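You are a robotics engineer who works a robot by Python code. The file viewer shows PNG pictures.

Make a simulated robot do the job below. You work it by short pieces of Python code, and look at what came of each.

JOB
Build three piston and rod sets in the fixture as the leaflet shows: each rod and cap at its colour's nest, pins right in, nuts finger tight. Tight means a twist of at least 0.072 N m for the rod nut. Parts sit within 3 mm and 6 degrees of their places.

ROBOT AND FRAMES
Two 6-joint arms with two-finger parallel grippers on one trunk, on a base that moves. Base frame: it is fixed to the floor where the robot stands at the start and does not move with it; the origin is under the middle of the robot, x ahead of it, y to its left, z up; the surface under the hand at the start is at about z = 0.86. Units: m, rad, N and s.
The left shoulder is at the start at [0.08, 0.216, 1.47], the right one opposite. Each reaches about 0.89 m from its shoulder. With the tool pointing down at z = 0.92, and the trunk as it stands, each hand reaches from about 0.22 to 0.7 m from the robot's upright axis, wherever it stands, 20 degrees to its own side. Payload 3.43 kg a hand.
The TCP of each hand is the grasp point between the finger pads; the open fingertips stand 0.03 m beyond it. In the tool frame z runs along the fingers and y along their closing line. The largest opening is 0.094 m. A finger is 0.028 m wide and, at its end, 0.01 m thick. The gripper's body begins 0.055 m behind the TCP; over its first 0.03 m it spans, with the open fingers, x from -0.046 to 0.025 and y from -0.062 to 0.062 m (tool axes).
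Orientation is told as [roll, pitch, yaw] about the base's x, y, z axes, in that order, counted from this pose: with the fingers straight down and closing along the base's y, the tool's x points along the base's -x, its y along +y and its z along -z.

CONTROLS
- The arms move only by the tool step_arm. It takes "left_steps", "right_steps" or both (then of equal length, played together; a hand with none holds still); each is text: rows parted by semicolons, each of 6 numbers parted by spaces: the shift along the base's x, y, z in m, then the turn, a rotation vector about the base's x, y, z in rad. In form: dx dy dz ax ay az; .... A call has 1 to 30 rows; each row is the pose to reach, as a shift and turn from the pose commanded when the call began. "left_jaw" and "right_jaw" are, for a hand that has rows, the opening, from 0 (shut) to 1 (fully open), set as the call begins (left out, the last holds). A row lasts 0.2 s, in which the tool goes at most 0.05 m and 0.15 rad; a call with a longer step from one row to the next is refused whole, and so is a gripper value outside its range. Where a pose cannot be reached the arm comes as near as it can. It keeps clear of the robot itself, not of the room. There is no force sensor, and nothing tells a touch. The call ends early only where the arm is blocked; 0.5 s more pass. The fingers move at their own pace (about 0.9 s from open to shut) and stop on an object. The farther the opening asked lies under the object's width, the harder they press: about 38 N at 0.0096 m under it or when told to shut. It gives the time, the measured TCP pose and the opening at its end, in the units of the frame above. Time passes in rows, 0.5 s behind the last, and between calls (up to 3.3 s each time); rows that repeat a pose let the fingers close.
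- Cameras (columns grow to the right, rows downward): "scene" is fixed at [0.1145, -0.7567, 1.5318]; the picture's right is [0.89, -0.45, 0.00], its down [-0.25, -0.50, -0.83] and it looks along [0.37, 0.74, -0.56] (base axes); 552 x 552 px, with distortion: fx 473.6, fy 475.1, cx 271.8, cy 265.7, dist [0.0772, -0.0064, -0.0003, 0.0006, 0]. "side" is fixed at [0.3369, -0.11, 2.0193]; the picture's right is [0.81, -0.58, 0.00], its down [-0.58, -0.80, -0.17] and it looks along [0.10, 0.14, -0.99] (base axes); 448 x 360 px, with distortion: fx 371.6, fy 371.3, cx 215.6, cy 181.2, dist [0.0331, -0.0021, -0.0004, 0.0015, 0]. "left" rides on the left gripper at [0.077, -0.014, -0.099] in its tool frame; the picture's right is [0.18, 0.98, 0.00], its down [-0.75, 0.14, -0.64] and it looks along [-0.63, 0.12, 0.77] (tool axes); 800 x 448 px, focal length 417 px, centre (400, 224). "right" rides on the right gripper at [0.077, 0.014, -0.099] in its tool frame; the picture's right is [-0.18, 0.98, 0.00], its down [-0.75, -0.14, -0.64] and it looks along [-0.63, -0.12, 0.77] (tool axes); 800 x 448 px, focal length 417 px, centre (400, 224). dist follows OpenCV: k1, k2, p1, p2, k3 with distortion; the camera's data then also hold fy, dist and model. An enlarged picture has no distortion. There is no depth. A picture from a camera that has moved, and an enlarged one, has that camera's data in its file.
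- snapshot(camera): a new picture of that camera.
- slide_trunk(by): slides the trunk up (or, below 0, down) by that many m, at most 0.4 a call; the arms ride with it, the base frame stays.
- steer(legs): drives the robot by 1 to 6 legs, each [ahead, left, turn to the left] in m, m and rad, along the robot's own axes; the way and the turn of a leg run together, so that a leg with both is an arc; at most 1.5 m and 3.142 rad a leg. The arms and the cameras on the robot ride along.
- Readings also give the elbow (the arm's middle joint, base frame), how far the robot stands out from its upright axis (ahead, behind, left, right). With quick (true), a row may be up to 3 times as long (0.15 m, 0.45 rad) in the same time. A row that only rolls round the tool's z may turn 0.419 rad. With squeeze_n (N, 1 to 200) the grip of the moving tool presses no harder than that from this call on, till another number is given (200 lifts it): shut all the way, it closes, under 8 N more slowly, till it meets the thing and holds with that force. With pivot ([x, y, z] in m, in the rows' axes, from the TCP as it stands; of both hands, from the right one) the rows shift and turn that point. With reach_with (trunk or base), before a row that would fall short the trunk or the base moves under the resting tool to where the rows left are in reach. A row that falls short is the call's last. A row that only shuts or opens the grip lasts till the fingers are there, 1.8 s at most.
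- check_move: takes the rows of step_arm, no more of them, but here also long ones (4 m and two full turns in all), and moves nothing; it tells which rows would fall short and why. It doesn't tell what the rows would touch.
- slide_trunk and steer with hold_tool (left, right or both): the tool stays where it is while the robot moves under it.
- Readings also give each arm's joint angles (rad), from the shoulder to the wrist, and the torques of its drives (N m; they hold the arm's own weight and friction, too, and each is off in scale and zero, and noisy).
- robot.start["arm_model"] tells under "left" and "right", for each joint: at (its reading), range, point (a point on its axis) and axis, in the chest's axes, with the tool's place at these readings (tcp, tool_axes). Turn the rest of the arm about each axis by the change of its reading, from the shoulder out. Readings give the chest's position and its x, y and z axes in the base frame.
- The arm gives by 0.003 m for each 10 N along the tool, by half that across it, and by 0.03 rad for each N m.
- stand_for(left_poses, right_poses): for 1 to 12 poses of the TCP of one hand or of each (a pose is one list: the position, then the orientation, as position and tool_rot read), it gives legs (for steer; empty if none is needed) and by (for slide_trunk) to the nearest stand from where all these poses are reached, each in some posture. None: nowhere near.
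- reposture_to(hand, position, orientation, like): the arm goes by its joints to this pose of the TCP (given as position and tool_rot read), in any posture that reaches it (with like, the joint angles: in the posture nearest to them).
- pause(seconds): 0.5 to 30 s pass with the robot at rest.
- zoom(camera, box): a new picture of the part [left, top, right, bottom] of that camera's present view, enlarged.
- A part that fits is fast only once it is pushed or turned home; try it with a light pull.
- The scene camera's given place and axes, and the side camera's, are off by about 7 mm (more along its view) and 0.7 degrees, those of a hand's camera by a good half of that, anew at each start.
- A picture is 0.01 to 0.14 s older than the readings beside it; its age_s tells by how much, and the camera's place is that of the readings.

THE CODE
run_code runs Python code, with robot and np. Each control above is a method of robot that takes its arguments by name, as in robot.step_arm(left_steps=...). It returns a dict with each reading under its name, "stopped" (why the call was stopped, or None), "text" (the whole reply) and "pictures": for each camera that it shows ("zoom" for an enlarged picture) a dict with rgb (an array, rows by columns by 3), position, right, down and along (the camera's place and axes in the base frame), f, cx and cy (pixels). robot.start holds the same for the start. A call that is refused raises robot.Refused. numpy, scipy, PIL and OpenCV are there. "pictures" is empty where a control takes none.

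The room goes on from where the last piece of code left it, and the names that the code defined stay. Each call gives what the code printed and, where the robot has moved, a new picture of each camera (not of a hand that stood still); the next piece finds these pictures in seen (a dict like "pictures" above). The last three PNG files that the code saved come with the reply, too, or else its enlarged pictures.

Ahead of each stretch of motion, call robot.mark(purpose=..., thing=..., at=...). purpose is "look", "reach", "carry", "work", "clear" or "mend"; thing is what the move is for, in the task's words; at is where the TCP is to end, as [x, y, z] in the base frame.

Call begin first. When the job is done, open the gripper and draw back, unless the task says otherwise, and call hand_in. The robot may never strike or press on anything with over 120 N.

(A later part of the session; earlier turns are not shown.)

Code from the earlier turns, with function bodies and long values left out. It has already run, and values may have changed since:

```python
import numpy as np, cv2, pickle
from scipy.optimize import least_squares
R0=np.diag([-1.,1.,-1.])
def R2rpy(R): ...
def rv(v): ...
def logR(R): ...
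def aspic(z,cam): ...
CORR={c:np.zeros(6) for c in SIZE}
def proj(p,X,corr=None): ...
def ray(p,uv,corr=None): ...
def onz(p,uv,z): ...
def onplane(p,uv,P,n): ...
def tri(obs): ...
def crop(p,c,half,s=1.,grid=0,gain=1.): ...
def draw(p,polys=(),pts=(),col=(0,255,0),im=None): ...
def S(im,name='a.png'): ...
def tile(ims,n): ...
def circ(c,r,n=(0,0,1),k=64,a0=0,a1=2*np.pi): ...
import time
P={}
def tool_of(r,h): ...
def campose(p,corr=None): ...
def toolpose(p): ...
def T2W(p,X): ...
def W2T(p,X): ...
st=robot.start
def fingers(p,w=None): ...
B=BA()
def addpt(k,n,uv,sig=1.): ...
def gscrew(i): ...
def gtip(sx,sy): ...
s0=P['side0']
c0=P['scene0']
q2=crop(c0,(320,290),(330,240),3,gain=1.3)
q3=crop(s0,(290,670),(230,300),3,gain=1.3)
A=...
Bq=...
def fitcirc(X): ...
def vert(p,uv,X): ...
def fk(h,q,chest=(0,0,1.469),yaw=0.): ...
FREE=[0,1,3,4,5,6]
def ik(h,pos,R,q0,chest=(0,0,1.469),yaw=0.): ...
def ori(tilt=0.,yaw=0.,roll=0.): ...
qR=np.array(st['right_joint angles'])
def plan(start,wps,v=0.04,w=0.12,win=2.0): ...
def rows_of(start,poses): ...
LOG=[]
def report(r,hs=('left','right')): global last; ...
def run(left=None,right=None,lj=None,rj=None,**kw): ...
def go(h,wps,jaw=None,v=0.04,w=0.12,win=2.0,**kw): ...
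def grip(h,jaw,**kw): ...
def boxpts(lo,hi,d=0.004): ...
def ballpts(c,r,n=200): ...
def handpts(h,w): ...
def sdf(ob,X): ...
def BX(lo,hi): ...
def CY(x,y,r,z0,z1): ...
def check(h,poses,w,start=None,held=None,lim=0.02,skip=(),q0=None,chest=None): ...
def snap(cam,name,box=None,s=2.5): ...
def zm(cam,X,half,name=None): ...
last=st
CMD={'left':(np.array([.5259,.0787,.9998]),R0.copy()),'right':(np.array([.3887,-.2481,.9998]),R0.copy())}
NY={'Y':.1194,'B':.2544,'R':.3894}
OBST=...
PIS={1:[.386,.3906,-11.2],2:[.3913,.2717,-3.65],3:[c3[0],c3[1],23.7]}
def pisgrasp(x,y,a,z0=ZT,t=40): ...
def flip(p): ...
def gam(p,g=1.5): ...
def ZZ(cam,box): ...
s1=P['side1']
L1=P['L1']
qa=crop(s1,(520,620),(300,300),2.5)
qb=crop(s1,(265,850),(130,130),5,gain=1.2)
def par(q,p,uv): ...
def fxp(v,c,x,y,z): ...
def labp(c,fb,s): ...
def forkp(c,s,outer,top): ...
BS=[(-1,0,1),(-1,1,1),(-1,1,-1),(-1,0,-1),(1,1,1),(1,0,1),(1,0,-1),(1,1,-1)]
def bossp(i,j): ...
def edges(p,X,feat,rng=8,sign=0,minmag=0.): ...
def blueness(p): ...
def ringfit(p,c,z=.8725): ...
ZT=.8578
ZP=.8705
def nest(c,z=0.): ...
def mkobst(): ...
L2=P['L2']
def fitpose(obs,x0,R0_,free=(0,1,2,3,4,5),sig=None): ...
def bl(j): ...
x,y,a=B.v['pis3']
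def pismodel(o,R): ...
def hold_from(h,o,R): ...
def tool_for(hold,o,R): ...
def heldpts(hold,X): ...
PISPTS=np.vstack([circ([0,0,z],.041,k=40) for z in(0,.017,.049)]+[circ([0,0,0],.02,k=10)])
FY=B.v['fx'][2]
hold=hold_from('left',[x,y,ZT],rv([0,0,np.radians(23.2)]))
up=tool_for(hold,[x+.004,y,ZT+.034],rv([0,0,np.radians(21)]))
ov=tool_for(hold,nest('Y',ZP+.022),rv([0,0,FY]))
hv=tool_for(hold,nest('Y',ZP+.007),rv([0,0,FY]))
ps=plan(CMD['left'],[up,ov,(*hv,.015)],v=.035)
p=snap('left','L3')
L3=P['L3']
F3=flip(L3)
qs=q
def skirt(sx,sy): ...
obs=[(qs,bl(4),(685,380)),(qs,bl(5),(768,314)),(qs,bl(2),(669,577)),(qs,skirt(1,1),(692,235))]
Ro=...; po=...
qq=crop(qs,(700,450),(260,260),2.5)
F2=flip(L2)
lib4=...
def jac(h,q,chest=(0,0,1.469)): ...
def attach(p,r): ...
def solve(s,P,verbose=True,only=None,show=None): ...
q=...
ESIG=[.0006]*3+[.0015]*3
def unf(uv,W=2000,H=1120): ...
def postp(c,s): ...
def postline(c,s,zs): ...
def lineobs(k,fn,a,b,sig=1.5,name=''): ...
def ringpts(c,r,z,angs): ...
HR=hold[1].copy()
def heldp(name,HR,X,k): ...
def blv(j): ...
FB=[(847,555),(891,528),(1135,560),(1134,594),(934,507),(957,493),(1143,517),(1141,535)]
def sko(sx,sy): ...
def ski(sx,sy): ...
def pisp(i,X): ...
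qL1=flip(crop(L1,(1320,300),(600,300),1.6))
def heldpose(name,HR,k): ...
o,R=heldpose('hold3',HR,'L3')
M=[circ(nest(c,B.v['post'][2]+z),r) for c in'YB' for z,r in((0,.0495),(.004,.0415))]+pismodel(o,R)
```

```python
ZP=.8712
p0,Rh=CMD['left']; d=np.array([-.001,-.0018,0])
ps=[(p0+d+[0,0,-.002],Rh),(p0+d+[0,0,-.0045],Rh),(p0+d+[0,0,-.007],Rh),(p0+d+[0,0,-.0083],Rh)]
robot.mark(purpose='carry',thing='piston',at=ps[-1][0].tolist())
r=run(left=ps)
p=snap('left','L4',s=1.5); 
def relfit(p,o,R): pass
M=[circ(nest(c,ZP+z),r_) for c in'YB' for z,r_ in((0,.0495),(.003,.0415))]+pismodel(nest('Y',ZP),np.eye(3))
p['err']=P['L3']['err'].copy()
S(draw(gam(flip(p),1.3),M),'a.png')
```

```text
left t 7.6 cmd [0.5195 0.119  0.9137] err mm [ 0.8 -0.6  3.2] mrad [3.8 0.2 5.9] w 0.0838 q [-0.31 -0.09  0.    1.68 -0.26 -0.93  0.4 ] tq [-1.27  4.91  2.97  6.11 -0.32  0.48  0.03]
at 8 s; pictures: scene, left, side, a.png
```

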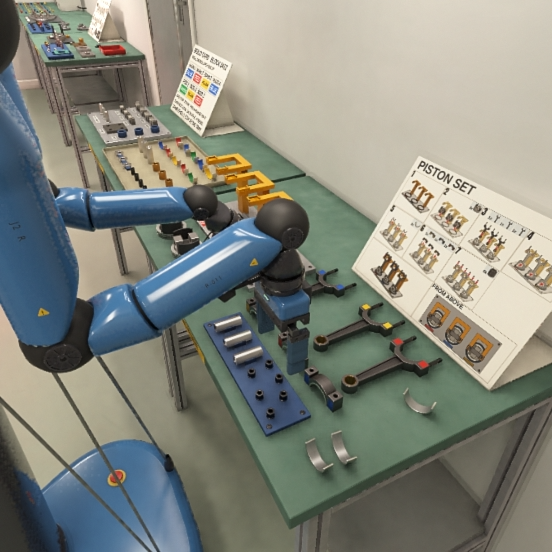

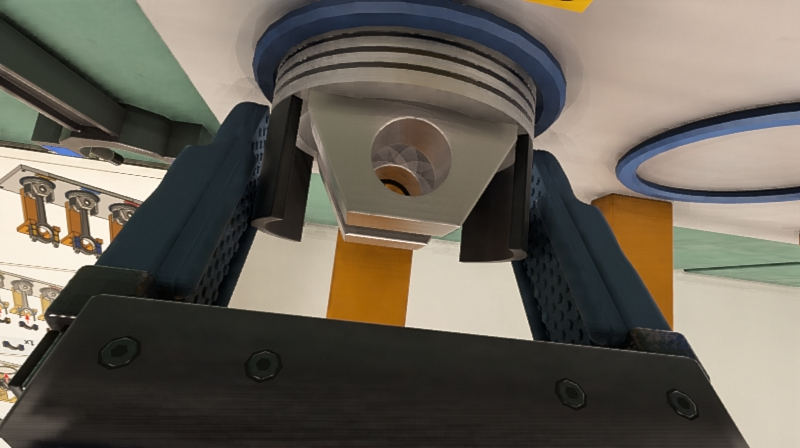

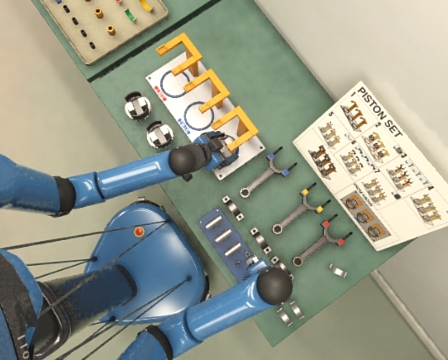

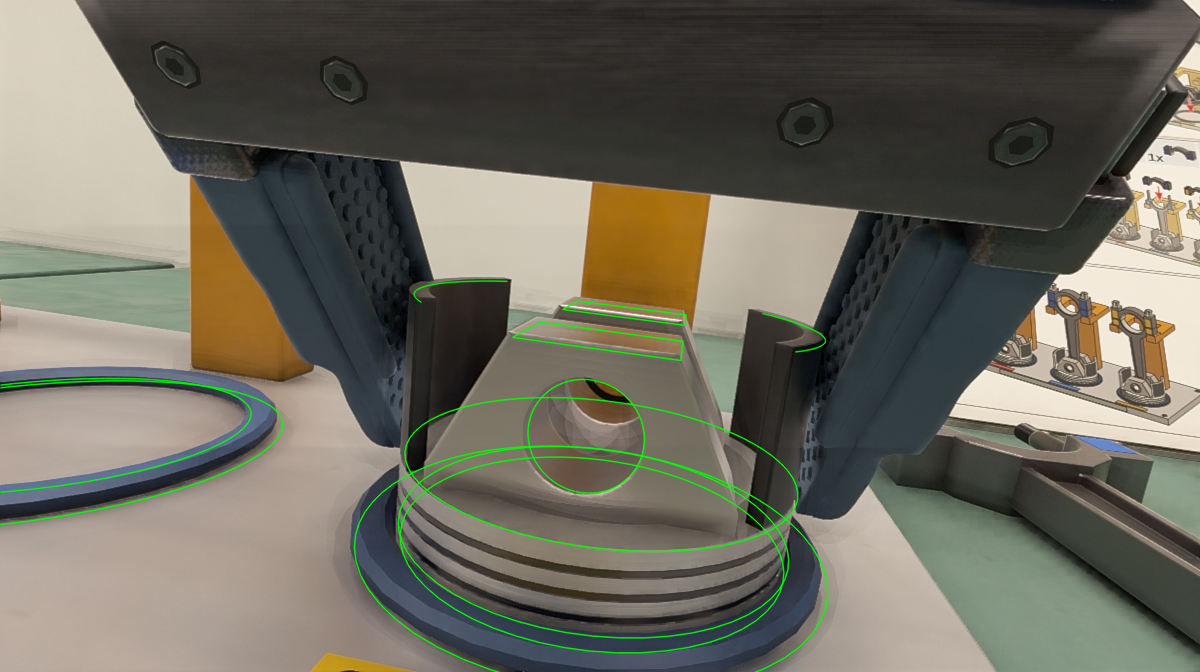

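```python
def pnp(p,pts,lines=(),sig=(.0015,.0015,.0015,.004,.004,.004),px=1.5):
    "fit the hand's error for one picture (or cut of it) from known points"
    e0=np.array(p.get('err',np.zeros(6)))
    def f(e):
        p['err']=e0+e; r=[(proj(p,X)-np.array(uv))/px for X,uv in pts]
        for X,a,b in lines:
            a,b=np.array(a,float),np.array(b,float); t=(b-a)/np.linalg.norm(b-a); r.append((proj(p,np.array(X))-a)@[-t[1],t[0]]/px)
        return np.r_[np.concatenate(r),e/np.array(sig)]
    o=least_squares(f,np.zeros(6),x_scale=1e-3); f(o.x); t,R=toolpose(p)
    print('pnp res',(o.fun[:-6]*px).round(1),'true-read',(1000*p['err']).round(1),'true-cmd',(1000*np.r_[t-p['cmd'][0],logR(R@p['cmd'][1].T)]).round(1))
F4=flip(P['L4'])
pnp(F4,[(postp('B',1)(B.v),(191,369)),(postp('B',-1)(B.v),(284,382)),(B.v['mBR'],(1109,444)),(labp('Y',1,1)(B.v),(326,654))],[(postline('Y',1,[.915,.95])(B.v,0),(594,183),(582,297)),(postline('Y',-1,[.915,.95])(B.v,0),(711,195),(695,320))],px=1.)
P['L4']['err']=F4['err']; o,R=heldpose('hold3',HR,'L4'); print((o-nest('Y',B.v['z_l'][0]))*1000,np.degrees(logR(R)))
```

```text
pnp res [ 0.4 -0.6 -0.8  0.5  0.3  0.4  0.5 -0.   0.   0.2  0.8 -0.2] true-read [ 1.1  1.  -1.4  2.  -0.7  1.6] true-cmd [ 1.9  0.4  1.8  5.8 -0.5  7.5]
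[ 0.8856 -1.2284  0.9227] [ 0.3308 -0.1608  0.232 ]
at 8 s; pictures: none, as the robot has not moved
```

```python
a=flip(gam(ZZ('left',[235,0,400,110]),1.6));b=flip(gam(ZZ('left',[430,20,590,150]),1.6))
q=zm('side',nest('Y',.89)+[.02,0,0],.06); q=crop(q,(224,180),(224,180),2.5,gain=1.3)
S(tile([b,a],2),'a.png'); S(draw(q,pismodel(nest('Y',ZP),np.eye(3))),'b.png')
```

```text
at 8 s; pictures: a.png, b.png
```

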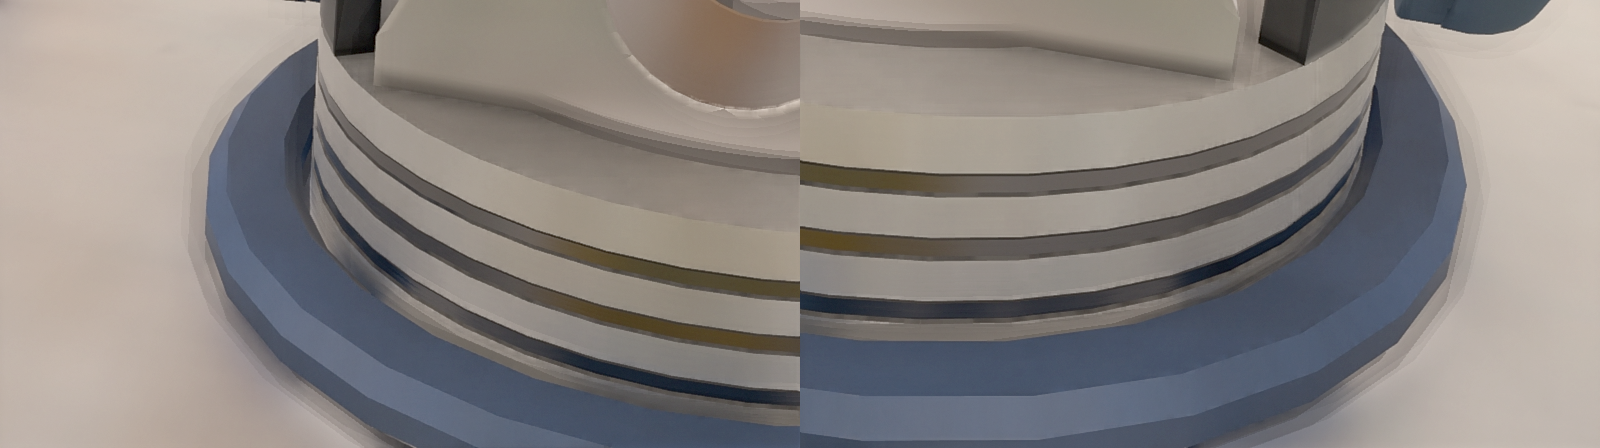

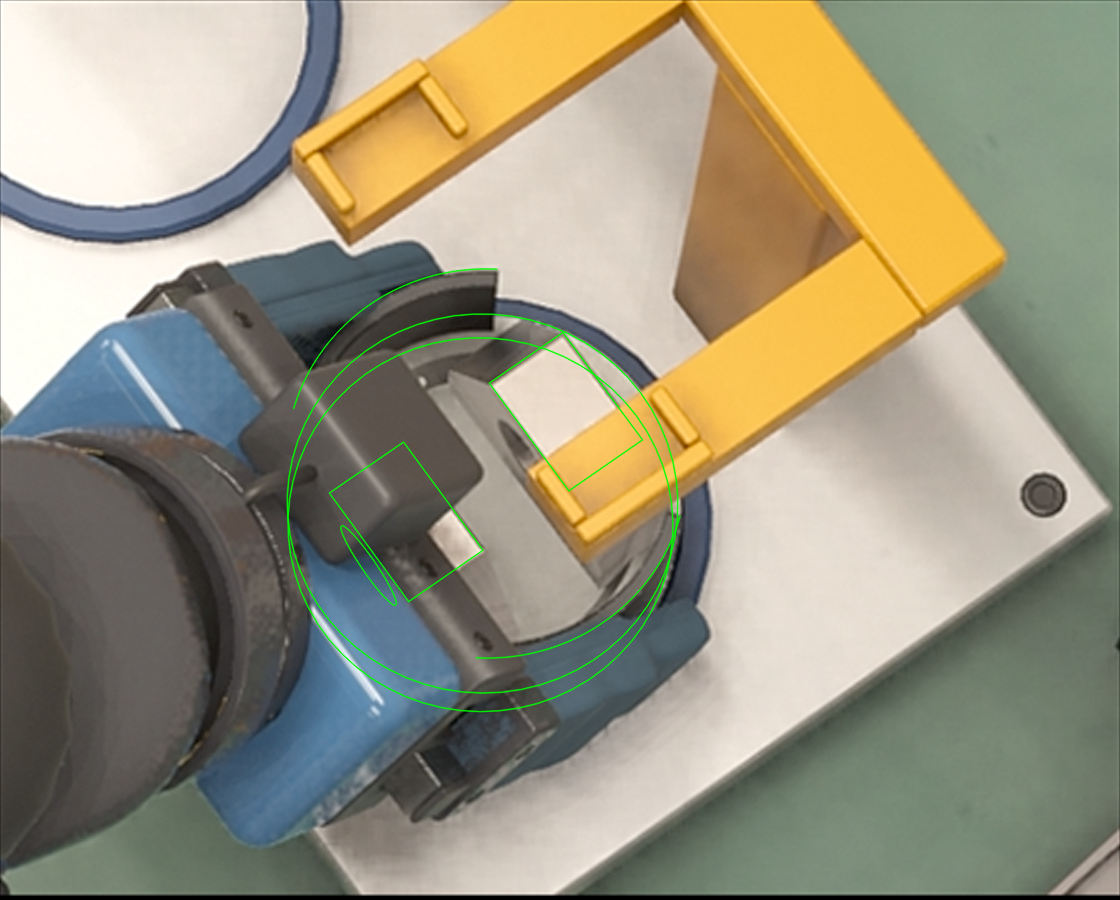

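```python
def pis_in(c): x,y,_=nest(c); OBST['pis'+c]=CY(x,y,.041,ZP,ZP+.0492)
pis_in('Y')
for i in(1,2):
    x,y,a=B.v['pis%d'%i]; PIS[i]=[x,y,np.degrees(a)]; OBST['pis%d'%i]=CY(x,y,.041,ZT,.907)
BIAS=np.array([.0011,.0005,-.0006])
p0,Rh=CMD['left']
g,Rg=pisgrasp(*PIS[2],z0=ZT); g=g-BIAS; pre=g-.055*Rg[:,2]+[0,0,.02]
ps=plan(CMD['left'],[(p0+[-.05,0,.045],Rh,.03),([.385,.205,.985],ori(40,-2)),(pre,Rg),(g,Rg,.022)],v=.042)
check('left',ps,.094)
```

```text
13 rows; ik err 0.0000 margin 0.35 maxdq 0.29 q [ 0.38 -0.47  0.    1.94  0.37 -0.85 -0.59] | finger-pisY 4.4@1, finger-pis2 5.4@13, finger-plate 8.9@1, finger-table 13.1@13, finger-pis1 16.3@13, body-forkRY 18.8@1, body-forkLY 19.0@1
at 8 s; pictures: none, as the robot has not moved
```

```python
robot.mark(purpose='clear',thing='piston',at=p0.tolist())
grip('left',1.0)
robot.mark(purpose='reach',thing='piston',at=g.tolist())
run(left=ps)
r=grip('left',0.6)
p=snap('left','L5',s=1.5)
M=pismodel(np.r_[PIS[2][:2],ZT],rv([0,0,np.radians(PIS[2][2])]))+pismodel(nest('Y',ZP),np.eye(3))
S(draw(gam(flip(p),1.3),M),'a.png')
q=zm('side',nest('Y',.89),.065); q=crop(q,(224,180),(224,180),2.5,gain=1.1); S(draw(q,M),'b.png')
```

```text
left t 8.6 cmd [0.5195 0.119  0.9137] err mm [0.8 0.6 0. ] mrad [ 3.1 -1.9  3.2] w 0.094 q [-0.31 -0.09  0.    1.67 -0.26 -0.92  0.4 ] tq [-0.76  7.62  3.02  8.67 -0.42  0.86 -0.11]
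left t 10.7 cmd [0.3803 0.2742 0.9029] err mm [-22.2 -24.5  67.3] mrad [-2.5 -3.7 11.3] w 0.094 q [ 0.28 -0.58  0.    2.21  0.26 -0.97 -0.4 ] tq [-1.29 -1.67  2.95  8.39 -0.02  0.96 -0.03]
left t 11.4 cmd [0.3803 0.2742 0.9029] err mm [-22.1 -24.3  66.9] mrad [-2.4 -1.7  9.3] w 0.0561 q [ 0.28 -0.58  0.    2.21  0.26 -0.97 -0.4 ] tq [-0.83 -1.15  3.09  8.43  0.01  0.91 -0.05]
at 11 s; pictures: scene, left, side, a.png, b.png
```

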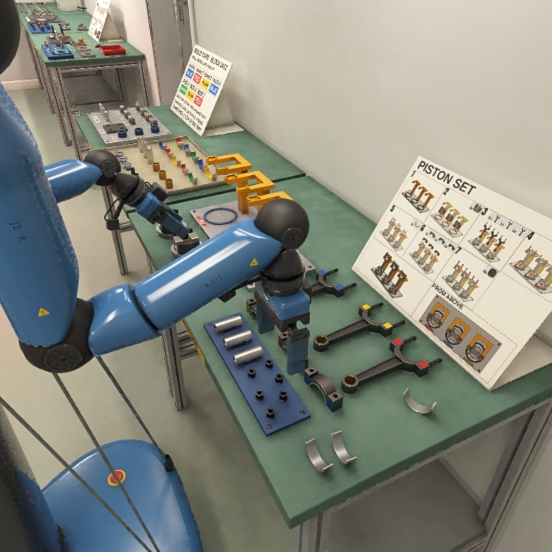

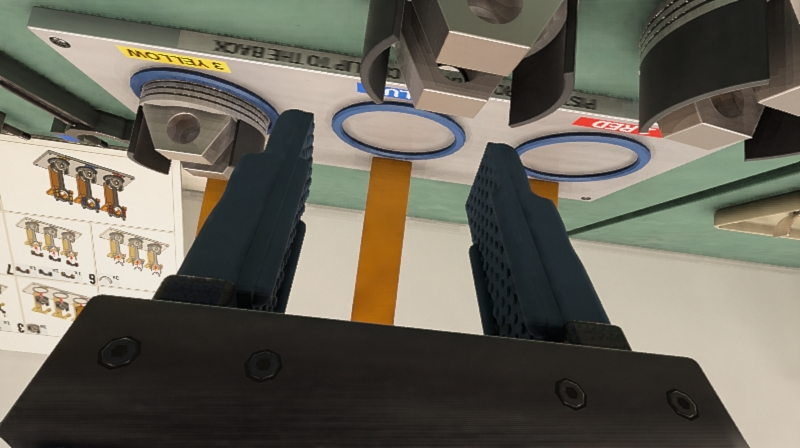

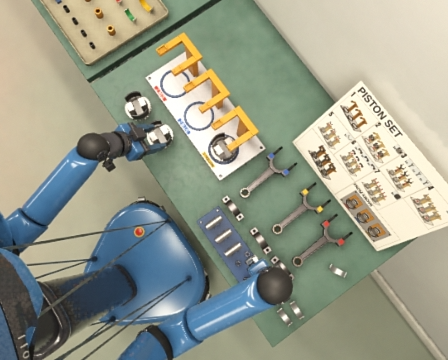

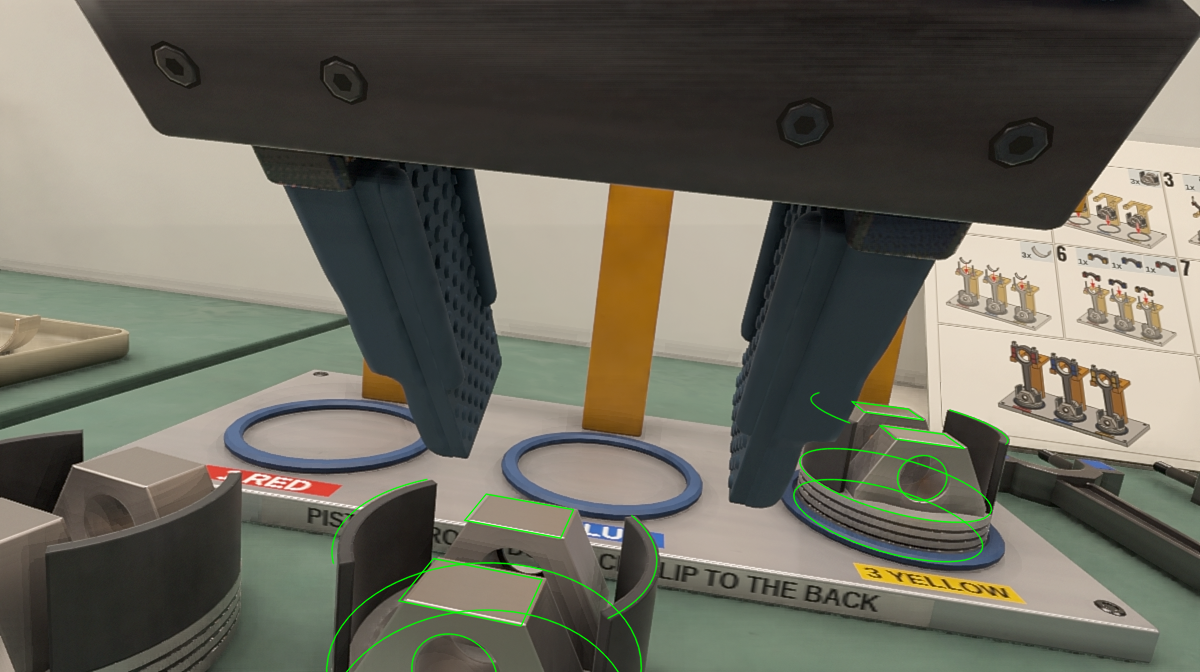

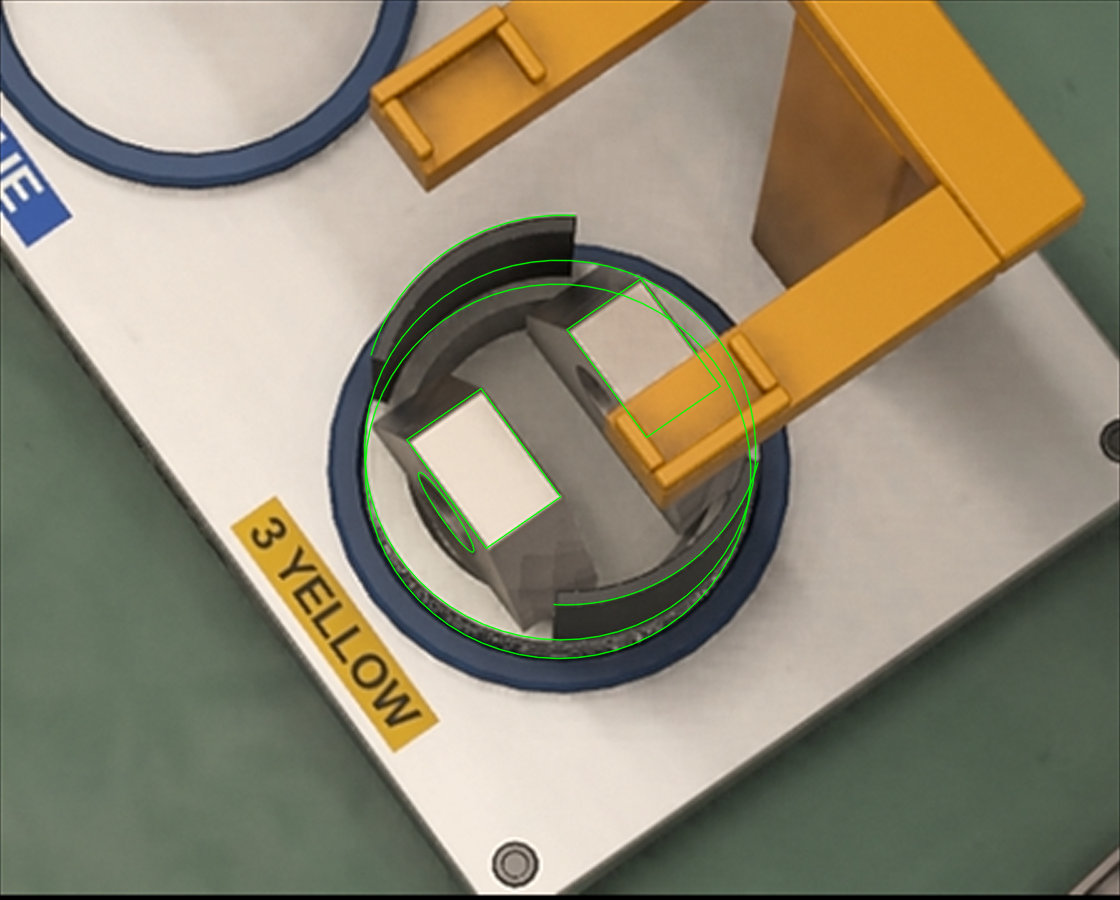

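```python
print(last['text'])
for i,(p_,R_) in enumerate(ps): print(i+1,p_,np.degrees(R2rpy(R_)).round(1))
cur=tool_of(last,'left')
for tgt in [(pre,Rg),(g,Rg)]:
    pl=plan(cur,[tgt]); print(robot.check_move(left_steps=rows_of(cur,pl))['text'])
pl=plan(cur,[(pre,Rg),(g,Rg)]); print(robot.check_move(left_steps=rows_of(cur,pl)))
```

```text
time_s: 11.4
left_position: [0.3582, 0.2499, 0.9698]
left_tool_rot: [-0.003, -0.7, -0.049]
left_width: 0.0561
left_joint angles: [0.276, -0.578, 0.0, 2.206, 0.257, -0.969, -0.398]
left_joint torques: [-0.83, -1.15, 3.09, 8.43, 0.01, 0.91, -0.05]
left_elbow: [-0.0801, 0.1717, 1.1485]
right_position: [0.3892, -0.2479, 0.9996]
right_tool_rot: [0.0, 0.0, 0.002]
right_width: 0.0942
right_joint angles: [0.105, -0.086, 0.0, 2.087, 0.0, -2.002, -0.105]
right_joint torques: [0.3, 6.7, -0.04, 5.25, 0.0, 0.03, 0.05]
right_elbow: [0.0895, -0.2165, 1.1068]
left joints allow a turn about the tool's z of: [2.618, -3.316]
trunk travel left (down, up): [-0.801, 0.039]
robot x, y, heading: [-0.0042, 0.0006, -0.003]
stands out: [0.435, 0.332, 0.308, 0.31]
chest position: [0.0004, -0.0002, 1.4689]
chest axes: [[1.0, 0.0, -0.0002], [0.0, 1.0, 0.0], [0.0002, 0.0, 1.0]]
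1 [0.514  0.119  0.9186] [ -0.  -40.    0.2]
2 [0.499  0.119  0.9321] [ -0.  -40.    0.2]
3 [0.4771 0.1223 0.9499] [ -0.  -40.    0.2]
4 [0.4524 0.1377 0.9633] [ -0.  -40.   -0.2]
5 [0.4252 0.1641 0.9725] [ -0.  -40.   -0.9]
6 [0.3985 0.1926 0.9793] [ -0.  -40.   -1.7]
7 [0.3754 0.2238 0.9785] [  0.  -40.   -2.4]
8 [0.3577 0.2549 0.9697] [  0. -40.  -3.]
9 [0.3526 0.2725 0.956 ] [  0.  -40.   -3.4]
10 [0.36   0.2754 0.9386] [  0.  -40.   -3.5]
11 [0.3703 0.2748 0.9205] [  0.  -40.   -3.5]
12 [0.3776 0.2744 0.9076] [  0.  -40.   -3.5]
13 [0.3803 0.2742 0.9029] [  0.  -40.   -3.5]
left hand would fall short: row 1, 2, 3 (row 1: the arm would meet the robot's body; short by 0.009 m and 0.0 rad; no clear posture reaches the last pose from here; it does with the base 0.071 m ahead and 0.071 to the left; it does with the tool turned by [0.157, 0.175, 0.122] rad about the base axes; with reach_with the robot looks for a place from which the rows are in reach)
left hand would fall short: row 1, 2, 3, 4 (row 1: the arm would meet the robot's body; short by 0.009 m and 0.0 rad; the last pose is in reach with the trunk moved by -0.2 m; with reach_with the robot looks for a place from which the rows are in reach)
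{'stopped': None, 'text': "left hand would fall short: row 1, 2, 3, 4, 5 (row 1: the arm would meet the robot's body; short by 0.008 m and 0.0 rad; the last pose is in reach with the trunk moved by -0.2 m; with reach_with the robot looks for a place from which the rows are in reach)", 'left hand would fall short': "row 1, 2, 3, 4, 5 (row 1: the arm would meet the robot's body; short by 0.008 m and 0.0 rad; the last pose is in reach with the trunk moved by -0.2 m; with reach_with the robot looks for a place from which the rows are in reach)", 'pictures': {}}
at 11 s; pictures: scene, side
```

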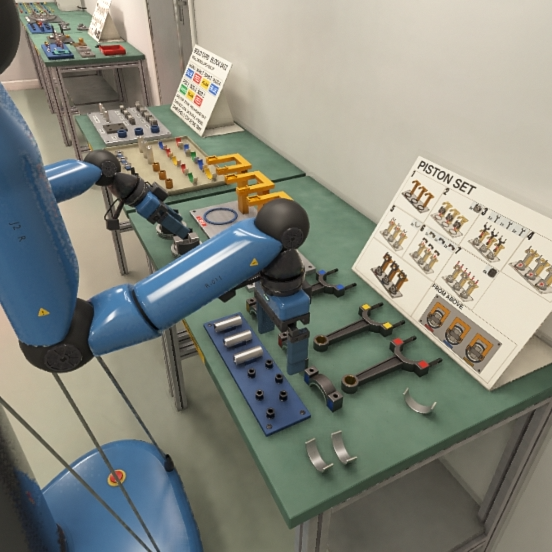

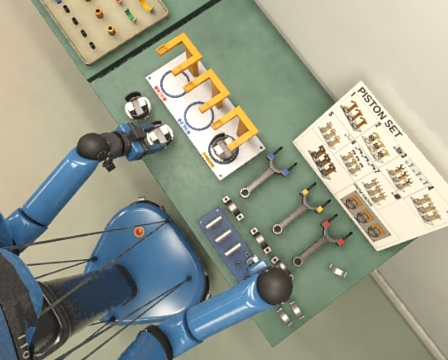

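```python
mot2=r'''
class Short(Exception): pass
def run(left=None,right=None,lj=None,rj=None,pre=True,**kw):
    d={h:list(x) for h,x in(('left',left),('right',right)) if x}
    n=max(len(x) for x in d.values())
    for h in d: d[h]+= [d[h][-1]]*(n-len(d[h]))
    for a in range(0,n,30):
        args={h+'_steps':rows_of(CMD[h],d[h][a:a+30]) for h in d}
        if pre and n>1:
            t=robot.check_move(**args)['text']
            if 'every row is in reach' not in t: raise Short('not run: '+t)
        if lj is not None: args['left_jaw']=float(lj)
        if rj is not None: args['right_jaw']=float(rj)
        r=robot.step_arm(**args,**kw)
        for h in d: CMD[h]=d[h][a:a+30][-1]
        report(r,tuple(d))
        extra=[k for k in r if k not in KEYS and 'allow a turn' not in k]
        if extra: print('EXTRA',{k:r[k] for k in extra})
        if r.get('stopped') or any('short' in k for k in extra) or any(np.linalg.norm(tool_of(r,h)[0]-CMD[h][0])>0.012 for h in d):
            print(r['text']); raise Short('ended early')
    return r
def can(h,poses,stand=(0,0,0)):
    "would these poses be in reach with the chest moved by stand?"
    s=np.array(stand,float)
    return robot.check_move(**{h+'_steps':rows_of(CMD[h],[(np.array(p)-s,R) for p,R in poses])})['text']
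'''
open('mot2.py','w').write(mot2); exec(mot2); KEYS=set(robot.start)
CMD['left']=(np.array([.3579,.2499,.9699]),ori(40,-3.0))
def rodframe(c):
    e=B.v['e'+c];m=(B.v['m%sL'%c]+B.v['m%sR'%c])/2; return e.copy(),np.degrees(np.arctan2(*(m-e)[[1,0]]))
for c in'YBR': print(c,*rodframe(c))
def qtrace(h,poses,stand,q0):
    q=np.array(q0,float);out=[]
    for p_,R_ in poses:
        q,e,m,pts=ik(h,np.array(p_),R_,q,np.array([0,0,1.469])+stand); out.append((q.copy(),e,m,pts[3]-np.r_[stand[:2],0]))
    return out
for stand in[(0.02,.2,-.10),(0.0,.2,-.13),(0.02,.2,-.16)]:
    stand=np.array(stand); print('=====',stand)
    for c in'YBR':
        e,a=rodframe(c); gp=np.r_[e[:2],0]+rv([0,0,np.radians(a)])@[.085,0,.89]
        seq=[(gp+[0,0,.08],ori(0,a)),(gp,ori(0,a)),(gp+[-.03,0,.1],ori(10,a)),([.43,(gp[1]+NY[c])/2,1.03],ori(50,0)),([.43,NY[c],1.025],ori(90,0)),([.508,NY[c],1.025],ori(90,0)),([.508,NY[c],.987],ori(90,0))]
        print(c,can('right',seq,stand)[:150]); tr=qtrace('right',plan((np.array([.389,-.248,1.])+stand,R0),seq),stand,qR)
        Q=np.array([t_[0] for t_ in tr]); print('   maxerr %.4f margin %.2f maxdq %.2f'%(max(t_[1] for t_ in tr),min(t_[2] for t_ in tr),np.abs(np.diff(Q,axis=0)).max()),Q[-1].round(2),tr[-1][3])
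    seq=[]
    for c,y in zip('YBR',(-.05,-.1,-.15)): seq+=[([.32,y,.95],ori(35)),([.338,y,.897],ori(35)),([.36,y,.96],ori(35)),([.42,NY[c],.93],ori(35)),([.475,NY[c],.92],ori(35))]
    print('pins',can('right',seq,stand)[:200])
    print('far shell',can('right',[([.588,-.377,.95],ori(0,-65)),([.588,-.377,.89],ori(0,-65))],stand)[:200])
```

```text
Y [ 0.5183 -0.178   0.8755] 2.9539839575113245
B [ 0.5034 -0.0303  0.8755] 4.938152806536558
R [ 0.5099 -0.2902  0.8756] 1.9750930555180322
===== [ 0.02  0.2  -0.1 ]
Y right hand would fall short: row 1 (row 1: joint 5 at its end (1 is at the shoulder); short by 0.218 m and 0.052 rad; another posture of the arm reach
   maxerr 0.0000 margin -0.05 maxdq 0.35 [-0.59 -0.31  0.    1.91 -1.52 -0.59  1.51] [ 0.0184 -0.2568  1.0125]
B right hand would fall short: row 1, 3, 5 (row 1: joint 5 at its end (1 is at the shoulder); short by 0.181 m and 0.087 rad; another posture of the arm
   maxerr 0.0000 margin -0.07 maxdq 0.18 [-0.93 -0.05  0.    1.68 -1.53 -0.93  1.5 ] [ 0.0919 -0.1993  1.0055]
R right hand would fall short: row 1, 5, 6, 7 (row 1: joint 5 at its end (1 is at the shoulder); short by 0.278 m and 0.035 rad; no clear posture reache
   maxerr 0.0000 margin -0.04 maxdq 0.22 [-1.11  0.29  0.    1.25 -1.58 -1.11  1.6 ] [ 0.1418 -0.0913  1.0325]
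pins right hand would fall short: row 1, 2, 6, 7, 8, 11, 12, 13, 14, 15 (row 1: the arm would meet the robot's body; short by 0.014 m and 0.087 rad; no clear posture reaches the last pose from here; it doe
far shell right hand would fall short: row 1 (row 1: joint 5 at its end (1 is at the shoulder); short by 0.307 m and 0.925 rad; another posture of the arm reaches the last pose; with reach_with the robot looks 
===== [ 0.    0.2  -0.13]
Y right hand would fall short: row 1, 3, 4, 5 (row 1: joint 5 at its end (1 is at the shoulder); short by 0.256 m and 0.035 rad; another posture of the 
   maxerr 0.0000 margin -0.08 maxdq 0.31 [-0.55 -0.26  0.    1.97 -1.35 -0.56  1.31] [ 0.0303 -0.2458  0.9796]
B right hand would fall short: row 1, 2, 3, 5 (row 1: joint 5 at its end (1 is at the shoulder); short by 0.214 m and 0.087 rad; another posture of the 
   maxerr 0.0000 margin -0.11 maxdq 0.18 [-0.88 -0.01  0.    1.73 -1.45 -0.89  1.38] [ 0.1003 -0.1906  0.9764]
R right hand would fall short: row 1, 5, 6, 7 (row 1: joint 5 at its end (1 is at the shoulder); short by 0.308 m and 0.035 rad; no clear posture reache
   maxerr 0.0000 margin -0.07 maxdq 0.20 [-1.07  0.31  0.    1.32 -1.54 -1.07  1.5 ] [ 0.1497 -0.088   1.0053]
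pins right hand would fall short: row 1, 6, 7, 8, 11, 12, 13, 14, 15 (row 1: joint 3 at its end (1 is at the shoulder); short by 0.014 m and 0.07 rad; another posture of the arm reaches the last pose; with
far shell right hand would fall short: row 1 (row 1: joint 5 at its end (1 is at the shoulder); short by 0.356 m and 1.03 rad; another posture of the arm reaches the last pose; with reach_with the robot looks f
===== [ 0.02  0.2  -0.16]
Y right hand would fall short: row 1, 2, 3, 4, 5, 6 (row 1: joint 5 at its end (1 is at the shoulder); short by 0.256 m and 0.035 rad; another posture o
   maxerr 0.0000 margin -0.15 maxdq 0.29 [-0.59 -0.3   0.    2.1  -1.25 -0.63  1.18] [ 0.0191 -0.2563  0.9523]
B right hand would fall short: row 1, 2, 3, 4, 5, 6 (row 1: joint 5 at its end (1 is at the shoulder); short by 0.213 m and 0.087 rad; another posture o
   maxerr 0.0000 margin -0.20 maxdq 0.17 [-0.93 -0.04  0.    1.86 -1.39 -0.95  1.27] [ 0.0932 -0.1976  0.9456]
R right hand would fall short: row 1, 2, 3, 4, 5, 6, 7 (row 1: joint 5 at its end (1 is at the shoulder); short by 0.319 m and 0.035 rad; no clear postu
   maxerr 0.0000 margin -0.12 maxdq 0.22 [-1.11  0.28  0.    1.46 -1.49 -1.11  1.39] [ 0.1405 -0.0938  0.9713]
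pins right hand would fall short: row 1, 2, 3, 4, 6, 7, 8, 9, 11, 12, 13, 14, 15 (row 1: joint 3 at its end (1 is at the shoulder); short by 0.047 m and 0.192 rad; no clear posture reaches the last pose fr
far shell right hand would fall short: row 1 (row 1: joint 5 at its end (1 is at the shoulder); short by 0.367 m and 1.065 rad; another posture of the arm reaches the last pose; with reach_with the robot looks
at 11 s; pictures: scene, side
```

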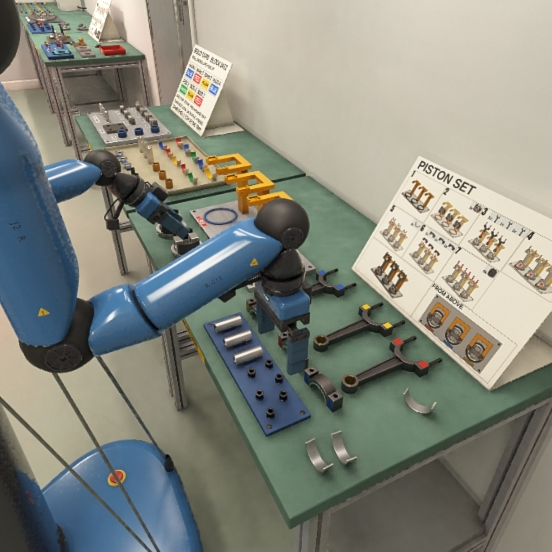

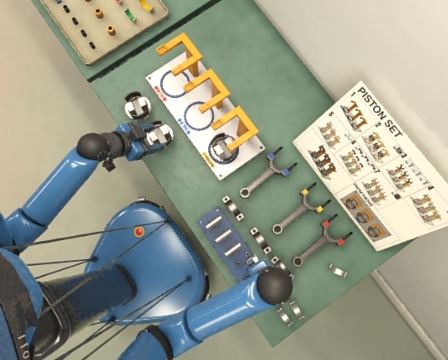

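```python
PARKL=(np.array([.35,.62,1.0]),ori(40,20))
def can(h,poses,stand=(0,0,0),lead=None):
    s=np.array(stand,float); ps_=[(np.array(p)-s,R) for p,R in poses]
    lead=lead or [(np.array([.47,-.25,.97]),ori(25))]
    ps_=lead+ps_
    lp=[(np.array([.45,.30,.98]),ori(40))]+[PARKL]*(len(ps_)-1)
    return robot.check_move(right_steps=rows_of(CMD['right'],ps_),left_steps=rows_of(CMD['left'],lp))['text']
def poseq(q): p_,R_,pts=fk('right',q); return (p_,R_),pts[3]
import re
def probe(q1,q2,q4):
    base=np.array([0,.3,0,1.4,0,-.8,0]); tq=np.array([q1,q2,0,q4,0,-.8,0]); mid=np.array([q1,.9 if q1<0 else .6,0,.9,0,-.8,0])
    seq=[poseq(base+(mid-base)*s)[0] for s in(0,.5,1)]+[poseq(mid+(tq-mid)*s)[0] for s in(.33,.66,1)]
    t=can('right',seq); return t
t0=time.time()
for q1 in(-1.2,-1.0,-.8,-.6,-.3,0.,.3,.6,.9):
    row=[]
    for q2 in(-.6,-.4,-.2,0,.2,.4,.6,.8):
        t=probe(q1,q2,min(2.3,1.45-q2)); row.append('ok ' if 'every row' in t else ('BDY' if 'body' in t else '???'))
    print(q1,row)
print(time.time()-t0)
```

```text
-1.2 ['BDY', 'BDY', 'BDY', 'BDY', 'BDY', 'BDY', 'BDY', 'BDY']
-1.0 ['BDY', 'BDY', 'BDY', 'BDY', 'BDY', 'BDY', 'BDY', 'BDY']
-0.8 ['ok ', 'ok ', 'ok ', 'ok ', 'ok ', 'ok ', 'ok ', 'ok ']
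-0.6 ['ok ', 'ok ', 'ok ', 'ok ', 'ok ', 'ok ', 'ok ', 'ok ']
-0.3 ['ok ', 'ok ', 'ok ', 'ok ', 'ok ', 'ok ', 'ok ', 'ok ']
0.0 ['ok ', 'ok ', 'ok ', 'ok ', 'ok ', 'ok ', 'ok ', 'ok ']
0.3 ['BDY', 'ok ', 'ok ', 'ok ', 'ok ', 'ok ', 'ok ', 'ok ']
0.6 ['BDY', 'BDY', 'ok ', 'ok ', 'ok ', 'ok ', 'ok ', 'ok ']
0.9 ['BDY', 'BDY', 'ok ', 'ok ', 'ok ', 'ok ', 'ok ', 'ok ']
30.86301350593567
at 11 s; pictures: scene, side
```

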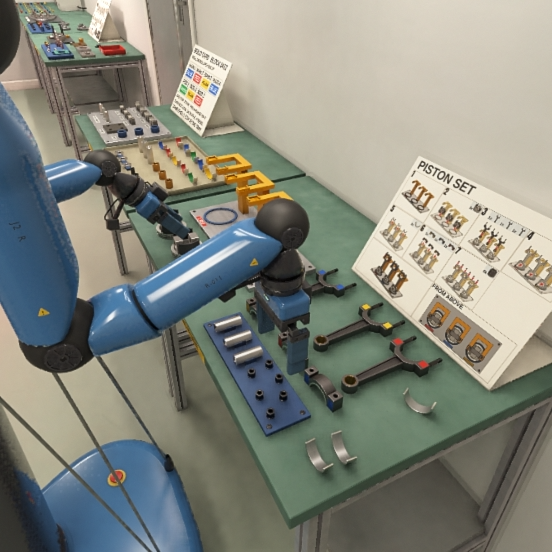

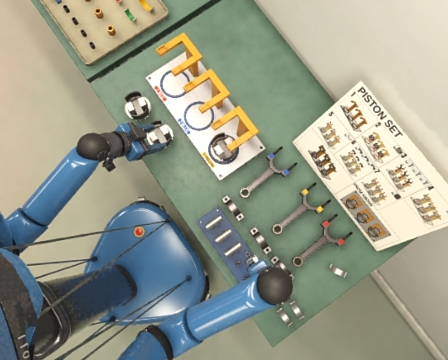

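```python
PARKL=(np.array([.30,.68,1.0]),ori(40,50))
for q2,q4 in((0,1.7),(.3,1.3),(.5,1.1)):
    seq=[poseq(np.array([q1,q2,0,q4,0,-.8,0]))[0] for q1 in(0,-.4,-.8,-.9,-1.0,-1.1,-1.2)]
    print(q2,can('right',seq)[:160])
def ikc(h,p_,R_,stand):
    "closed-form start for the usual posture, then refined"
    sgn=1 if h=='left' else -1
    sh=np.array([.08,sgn*.2157,1.469])+stand; wv=np.array(p_)-.205*R_[:,2]-sh; yaw=np.arctan2(wv[1],wv[0]); d=np.hypot(*wv[:2]); L=np.hypot(d,wv[2])
    if L>.683: return None
    a=np.arccos(np.clip((.364**2+L*L-.32**2)/(2*.364*L),-1,1)); up=np.arctan2(wv[2],d)-a   # slope of the upper arm
    el=sh+.364*np.array([np.cos(up)*np.cos(yaw),np.cos(up)*np.sin(yaw),np.sin(up)]); fv=(np.array(p_)-.205*R_[:,2]-el)/.32
    return dict(q1=sgn*yaw,up=up+np.pi/2,bend=np.arccos(np.clip(fv@R_[:,2],-1,1)),elb=np.arccos(np.clip(fv@(el-sh)/.364,-1,1)),el=el-np.r_[stand[:2],0],L=L)
def score(seq,stand,h='right'):
    m=9;why=''
    for i,(p_,R_) in enumerate(seq):
        k=ikc(h,p_,R_,stand)
        if k is None: return -1,'far%d'%i
        ey=abs(k['el'][1]); c={'wrist':2.0-k['bend'],'sing':k['bend']-.15,'stretch':k['elb']-.3,'fold':2.45-k['elb'],'cross':k['q1']+1.0,'back':(ey-.178)*5 if k['el'][0]<.06 else 9}
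        for n,v_ in c.items():
            if v_<m: m,why=v_,n+str(i)
    return m,why
def rodseq(c,t0=0.,s=.085):
    e,a=rodframe(c); gp=np.r_[e[:2],0]+rv([0,0,np.radians(a)])@[s,0,.888]; Rp=ori(t0+90)
    return [(gp+[-.02,0,.06],ori(t0+5,a)),(gp,ori(t0,a)),([.45,NY[c],1.025],Rp),([.508,NY[c],1.025],Rp),([.508,NY[c],.987],Rp),([.44,NY[c],.987],Rp)]
def pinseq(t=35):
    seq=[]
    for c,y in zip('YBR',(-.05,-.1,-.15)): seq+=[([.325,y,.95],ori(t)),([.338,y,.895],ori(t)),([.42,NY[c],.93],ori(t)),([.475,NY[c],.92],ori(t))]
    return seq
import itertools
for t0_ in(0,-15,-25):
  rs=sum([rodseq(c,t0_) for c in'YBR'],[])
  for nm,seq in(('rods',rs),('rods+pins',rs+pinseq(30))):
    res=[(score(seq,np.array(s_)),s_) for s_ in itertools.product(np.arange(-.1,.061,.02),np.arange(.1,.36,.02),np.arange(-.26,.04,.03))]
    res.sort(key=lambda r_:-r_[0][0]); print(t0_,nm,[(round(a_[0],2),a_[1],np.round(b_,2).tolist()) for a_,b_ in res[:3]])
```

```text
0 left hand would fall short: row 2, 3, 4, 5, 6, 7, 8 (row 2: the arm would meet the robot's body; short by 0.311 m and 0.663 rad; another posture of the arm reac
0.3 left hand would fall short: row 2, 3, 4, 5, 6, 7, 8 (row 2: the arm would meet the robot's body; short by 0.311 m and 0.663 rad; another posture of the arm reac
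0.5 left hand would fall short: row 2, 3, 4, 5, 6, 7, 8 (row 2: the arm would meet the robot's body; short by 0.311 m and 0.663 rad; another posture of the arm reac
0 rods [(np.float64(-0.03), 'cross17', [-0.1, 0.18, -0.26]), (np.float64(-0.04), 'cross17', [-0.06, 0.24, -0.23]), (np.float64(-0.04), 'cross17', [-0.06, 0.24, -0.2])]
0 rods+pins [(np.float64(-0.04), 'cross17', [-0.06, 0.24, -0.23]), (np.float64(-0.04), 'cross17', [-0.06, 0.24, -0.2]), (np.float64(-0.04), 'stretch13', [-0.08, 0.22, -0.23])]
-15 rods [(np.float64(-0.14), 'wrist6', [-0.08, 0.1, -0.26]), (np.float64(-0.14), 'cross17', [-0.06, 0.12, -0.2]), (np.float64(-0.15), 'cross17', [-0.04, 0.16, -0.2])]
-15 rods+pins [(np.float64(-0.14), 'wrist6', [-0.08, 0.1, -0.26]), (np.float64(-0.14), 'cross17', [-0.06, 0.12, -0.2]), (np.float64(-0.15), 'cross17', [-0.04, 0.16, -0.2])]
-25 rods [(np.float64(-0.21), 'cross17', [-0.02, 0.1, -0.17]), (np.float64(-0.22), 'cross17', [0.02, 0.18, -0.14]), (np.float64(-0.23), 'cross17', [0.0, 0.12, -0.14])]
-25 rods+pins [(np.float64(-0.21), 'cross17', [-0.02, 0.1, -0.17]), (np.float64(-0.23), 'cross17', [0.0, 0.12, -0.14]), (np.float64(-0.23), 'wrist6', [0.0, 0.12, -0.17])]
at 11 s; pictures: scene, side
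```

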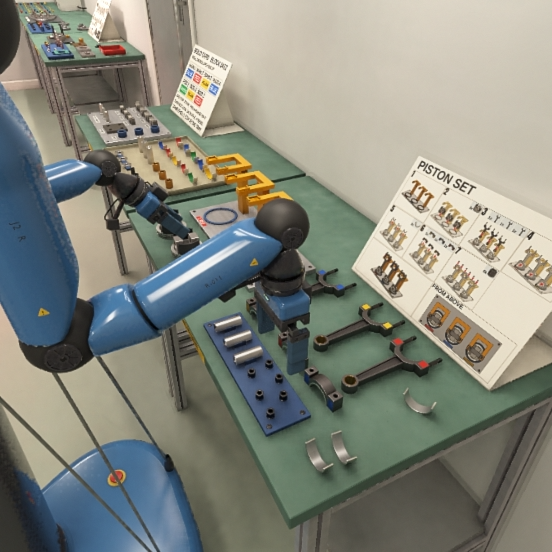

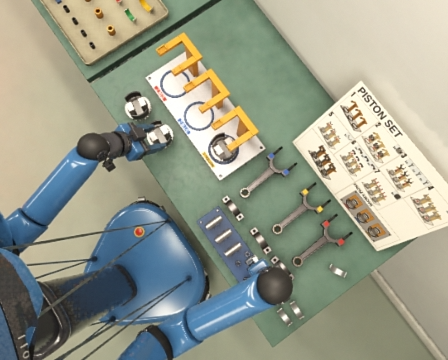

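```python
PARKL=fk('left',[1.0,.35,0,1.3,0,-.8,0])[:2]; print(PARKL[0])
def can(h,poses,stand=(0,0,0),lead=None,yaw=0.):
    s=np.array(stand,float); C=rv([0,0,-yaw]); ps_=[(C@(np.array(p)-s),C@R) for p,R in poses]
    lead=lead or [(np.array([.47,-.25,.97]),ori(25))]*2
    ps_=lead+ps_
    lp=[fk('left',[.28,.3,0,1.35,0,-.8,0])[:2]]+[PARKL]*(len(ps_)-1)
    return robot.check_move(right_steps=rows_of(CMD['right'],ps_),left_steps=rows_of(CMD['left'],lp))['text']
for q2,q4 in((-.2,1.9),(0,1.7),(.3,1.3),(.5,1.1),(.8,.9)):
    seq=[poseq(np.array([q1,q2,0,q4,0,-.8,0]))[0] for q1 in(0,-.4,-.8,-.9,-1.0,-1.1,-1.2,-1.3)]
    print(q2,can('right',seq)[:160])
```

```text
[0.4217 0.748  0.9945]
-0.2 right hand would fall short: row 8, 9, 10 (row 8: the arm would meet the robot's body; short by 0.009 m and 0.017 rad; no clear posture reaches the last pose fr
0 right hand would fall short: row 8, 9, 10 (row 8: the arm would meet the robot's body; short by 0.026 m and 0.052 rad; no clear posture reaches the last pose fr
0.3 right hand would fall short: row 7, 8, 9, 10 (row 7: the arm would meet the robot's body; short by 0.004 m and 0.0 rad; no clear posture reaches the last pose f
0.5 right hand would fall short: row 8, 9, 10 (row 8: the arm would meet the robot's body; short by 0.07 m and 0.105 rad; no clear posture reaches the last pose fro
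0.8 right hand would fall short: row 7, 8, 9, 10 (row 7: the arm would meet the robot's body; short by 0.024 m and 0.035 rad; no clear posture reaches the last pose
at 11 s; pictures: scene, side
```

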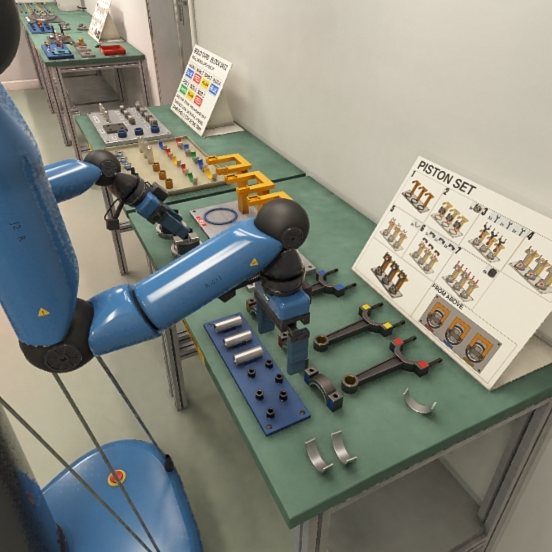

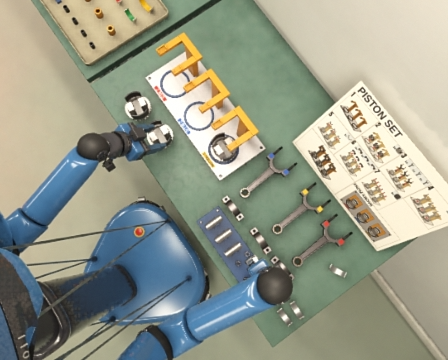

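```python
def scoreV(seq,St,h='right'):
    "St: N x 4 stands (x,y,dz,yaw)"
    sgn=1 if h=='left' else -1; c,s=np.cos(St[:,3]),np.sin(St[:,3]); M=np.full(len(St),9.); W=np.zeros(len(St),int); names=['wrist','sing','stretch','fold','cross','back']
    for i,(p_,R_) in enumerate(seq):
        w=np.array(p_)-.205*R_[:,2]-np.c_[St[:,:2],St[:,2]+1.469]; z=R_[:,2]
        w=np.c_[c*w[:,0]+s*w[:,1]-.08,-s*w[:,0]+c*w[:,1]-sgn*.2157,w[:,2]]; z=np.c_[c*z[0]+s*z[1],-s*z[0]+c*z[1],np.full(len(c),z[2])]
        yaw=np.arctan2(w[:,1],w[:,0]);d=np.hypot(w[:,0],w[:,1]);L=np.hypot(d,w[:,2])
        up=np.arctan2(w[:,2],d)-np.arccos(np.clip((.364**2+L*L-.32**2)/(2*.364*L),-1,1))
        u=np.c_[np.cos(up)*np.cos(yaw),np.cos(up)*np.sin(yaw),np.sin(up)]; fv=(w-.364*u)/.32
        bend=np.arccos(np.clip((fv*z).sum(1),-1,1)); elb=np.where(L>.684,-(L-.684)*10,np.arccos(np.clip((fv*u).sum(1),-1,1))); el=.364*u+[.08,sgn*.2157,0]
        C=np.c_[2.0-bend,bend-.15,(elb-.3)*.6,2.45-elb,sgn*yaw+.97,np.where(el[:,0]<.06,(np.abs(el[:,1])-.178)*5,9)]
        m=C.min(1); b=m<M; W[b]=i*10+C.argmin(1)[b]; M[b]=m[b]
    return M,W,names
def best(seq,n=3,yaws=(0,.15,.3,.45,.6),zs=np.arange(-.26,.04,.0199),xs=np.arange(-.2,.061,.02),extra=None):
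    for yw in yaws:
        St=np.array(list(itertools.product(xs,np.arange(.06,.4,.02),zs,[yw]))); M,W,names=scoreV(seq,St)
        o=np.argsort(-M)[:n]; print('  yaw',yw,[(round(M[i],2),names[W[i]%10]+str(W[i]//10),St[i,:3].round(2).tolist()) for i in o])
rs=sum([rodseq(c,0) for c in'YBR'],[])
print('rods+pins'); best(rs+pinseq(30),2)
top=lambda z:[([.53,y,z],ori(0)) for y in(.087,.426)]
nuts=[([x,y,z],ori(0)) for x,y in((.40,-.185),(.36,-.19),(.352,-.286),(.39,-.264)) for z in(.90,.96)]
caps=[([x,y,z],ori(0)) for x,y in((.444,-.05),(.459,-.28)) for z in(.895,.96)]
shells=[([x,y,z],ori(0)) for x,y in((.345,-.39),(.39,-.39)) for z in(.90,.96)]
print('nuts');best(top(1.125)+nuts,2); print('nuts+caps+near shells'); best(top(1.125)+nuts+caps+shells,2)
print('everything'); best(top(1.125)+nuts+caps+shells+[([.588,-.377,.9],ori(0))],1)
```

```text
rods+pins
  yaw 0 [(np.float64(-0.06), 'wrist6', [-0.06, 0.26, -0.24]), (np.float64(-0.06), 'cross17', [-0.08, 0.22, -0.24])]
  yaw 0.15 [(np.float64(0.05), 'wrist6', [-0.12, 0.16, -0.22]), (np.float64(0.05), 'cross17', [-0.1, 0.18, -0.2])]
  yaw 0.3 [(np.float64(0.1), 'stretch13', [-0.16, 0.08, -0.2]), (np.float64(0.09), 'wrist18', [-0.16, 0.08, -0.22])]
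  yaw 0.45 [(np.float64(0.12), 'wrist6', [-0.18, 0.06, -0.2]), (np.float64(0.09), 'stretch13', [-0.18, 0.06, -0.18])]
  yaw 0.6 [(np.float64(0.12), 'back21', [-0.0, 0.16, 0.04]), (np.float64(0.12), 'back21', [-0.0, 0.16, -0.08])]
nuts
  yaw 0 [(np.float64(0.09), 'wrist0', [-0.08, 0.28, 0.04]), (np.float64(0.09), 'wrist0', [-0.08, 0.3, 0.04])]
  yaw 0.15 [(np.float64(0.1), 'stretch1', [-0.12, 0.28, 0.04]), (np.float64(0.07), 'wrist0', [-0.1, 0.26, 0.04])]
  yaw 0.3 [(np.float64(0.09), 'wrist0', [-0.14, 0.26, 0.04]), (np.float64(0.09), 'stretch8', [-0.14, 0.28, 0.04])]
  yaw 0.45 [(np.float64(0.08), 'wrist0', [-0.16, 0.22, 0.04]), (np.float64(0.08), 'wrist0', [-0.16, 0.26, 0.04])]
  yaw 0.6 [(np.float64(0.08), 'wrist0', [-0.18, 0.24, 0.04]), (np.float64(0.08), 'wrist0', [-0.18, 0.2, 0.04])]
nuts+caps+near shells
  yaw 0 [(np.float64(0.03), 'wrist0', [-0.04, 0.22, 0.04]), (np.float64(0.01), 'stretch16', [-0.04, 0.24, 0.04])]
  yaw 0.15 [(np.float64(0.01), 'wrist0', [-0.06, 0.2, 0.04]), (np.float64(0.0), 'wrist0', [-0.06, 0.22, 0.04])]
  yaw 0.3 [(np.float64(0.02), 'wrist0', [-0.1, 0.2, 0.04]), (np.float64(0.02), 'stretch1', [-0.1, 0.18, 0.04])]
  yaw 0.45 [(np.float64(0.02), 'wrist0', [-0.12, 0.16, 0.04]), (np.float64(0.01), 'wrist0', [-0.12, 0.18, 0.04])]
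  yaw 0.6 [(np.float64(0.01), 'wrist0', [-0.14, 0.14, 0.04]), (np.float64(0.01), 'wrist0', [-0.14, 0.16, 0.04])]
everything
  yaw 0 [(np.float64(-0.07), 'wrist0', [0.06, 0.12, 0.04])]
  yaw 0.15 [(np.float64(-0.07), 'wrist0', [0.02, 0.12, 0.04])]
  yaw 0.3 [(np.float64(-0.07), 'back5', [-0.0, 0.08, 0.04])]
  yaw 0.45 [(np.float64(-0.07), 'stretch18', [-0.04, 0.08, 0.04])]
  yaw 0.6 [(np.float64(-0.11), 'stretch18', [-0.06, 0.06, 0.04])]
at 11 s; pictures: none, as the robot has not moved
```

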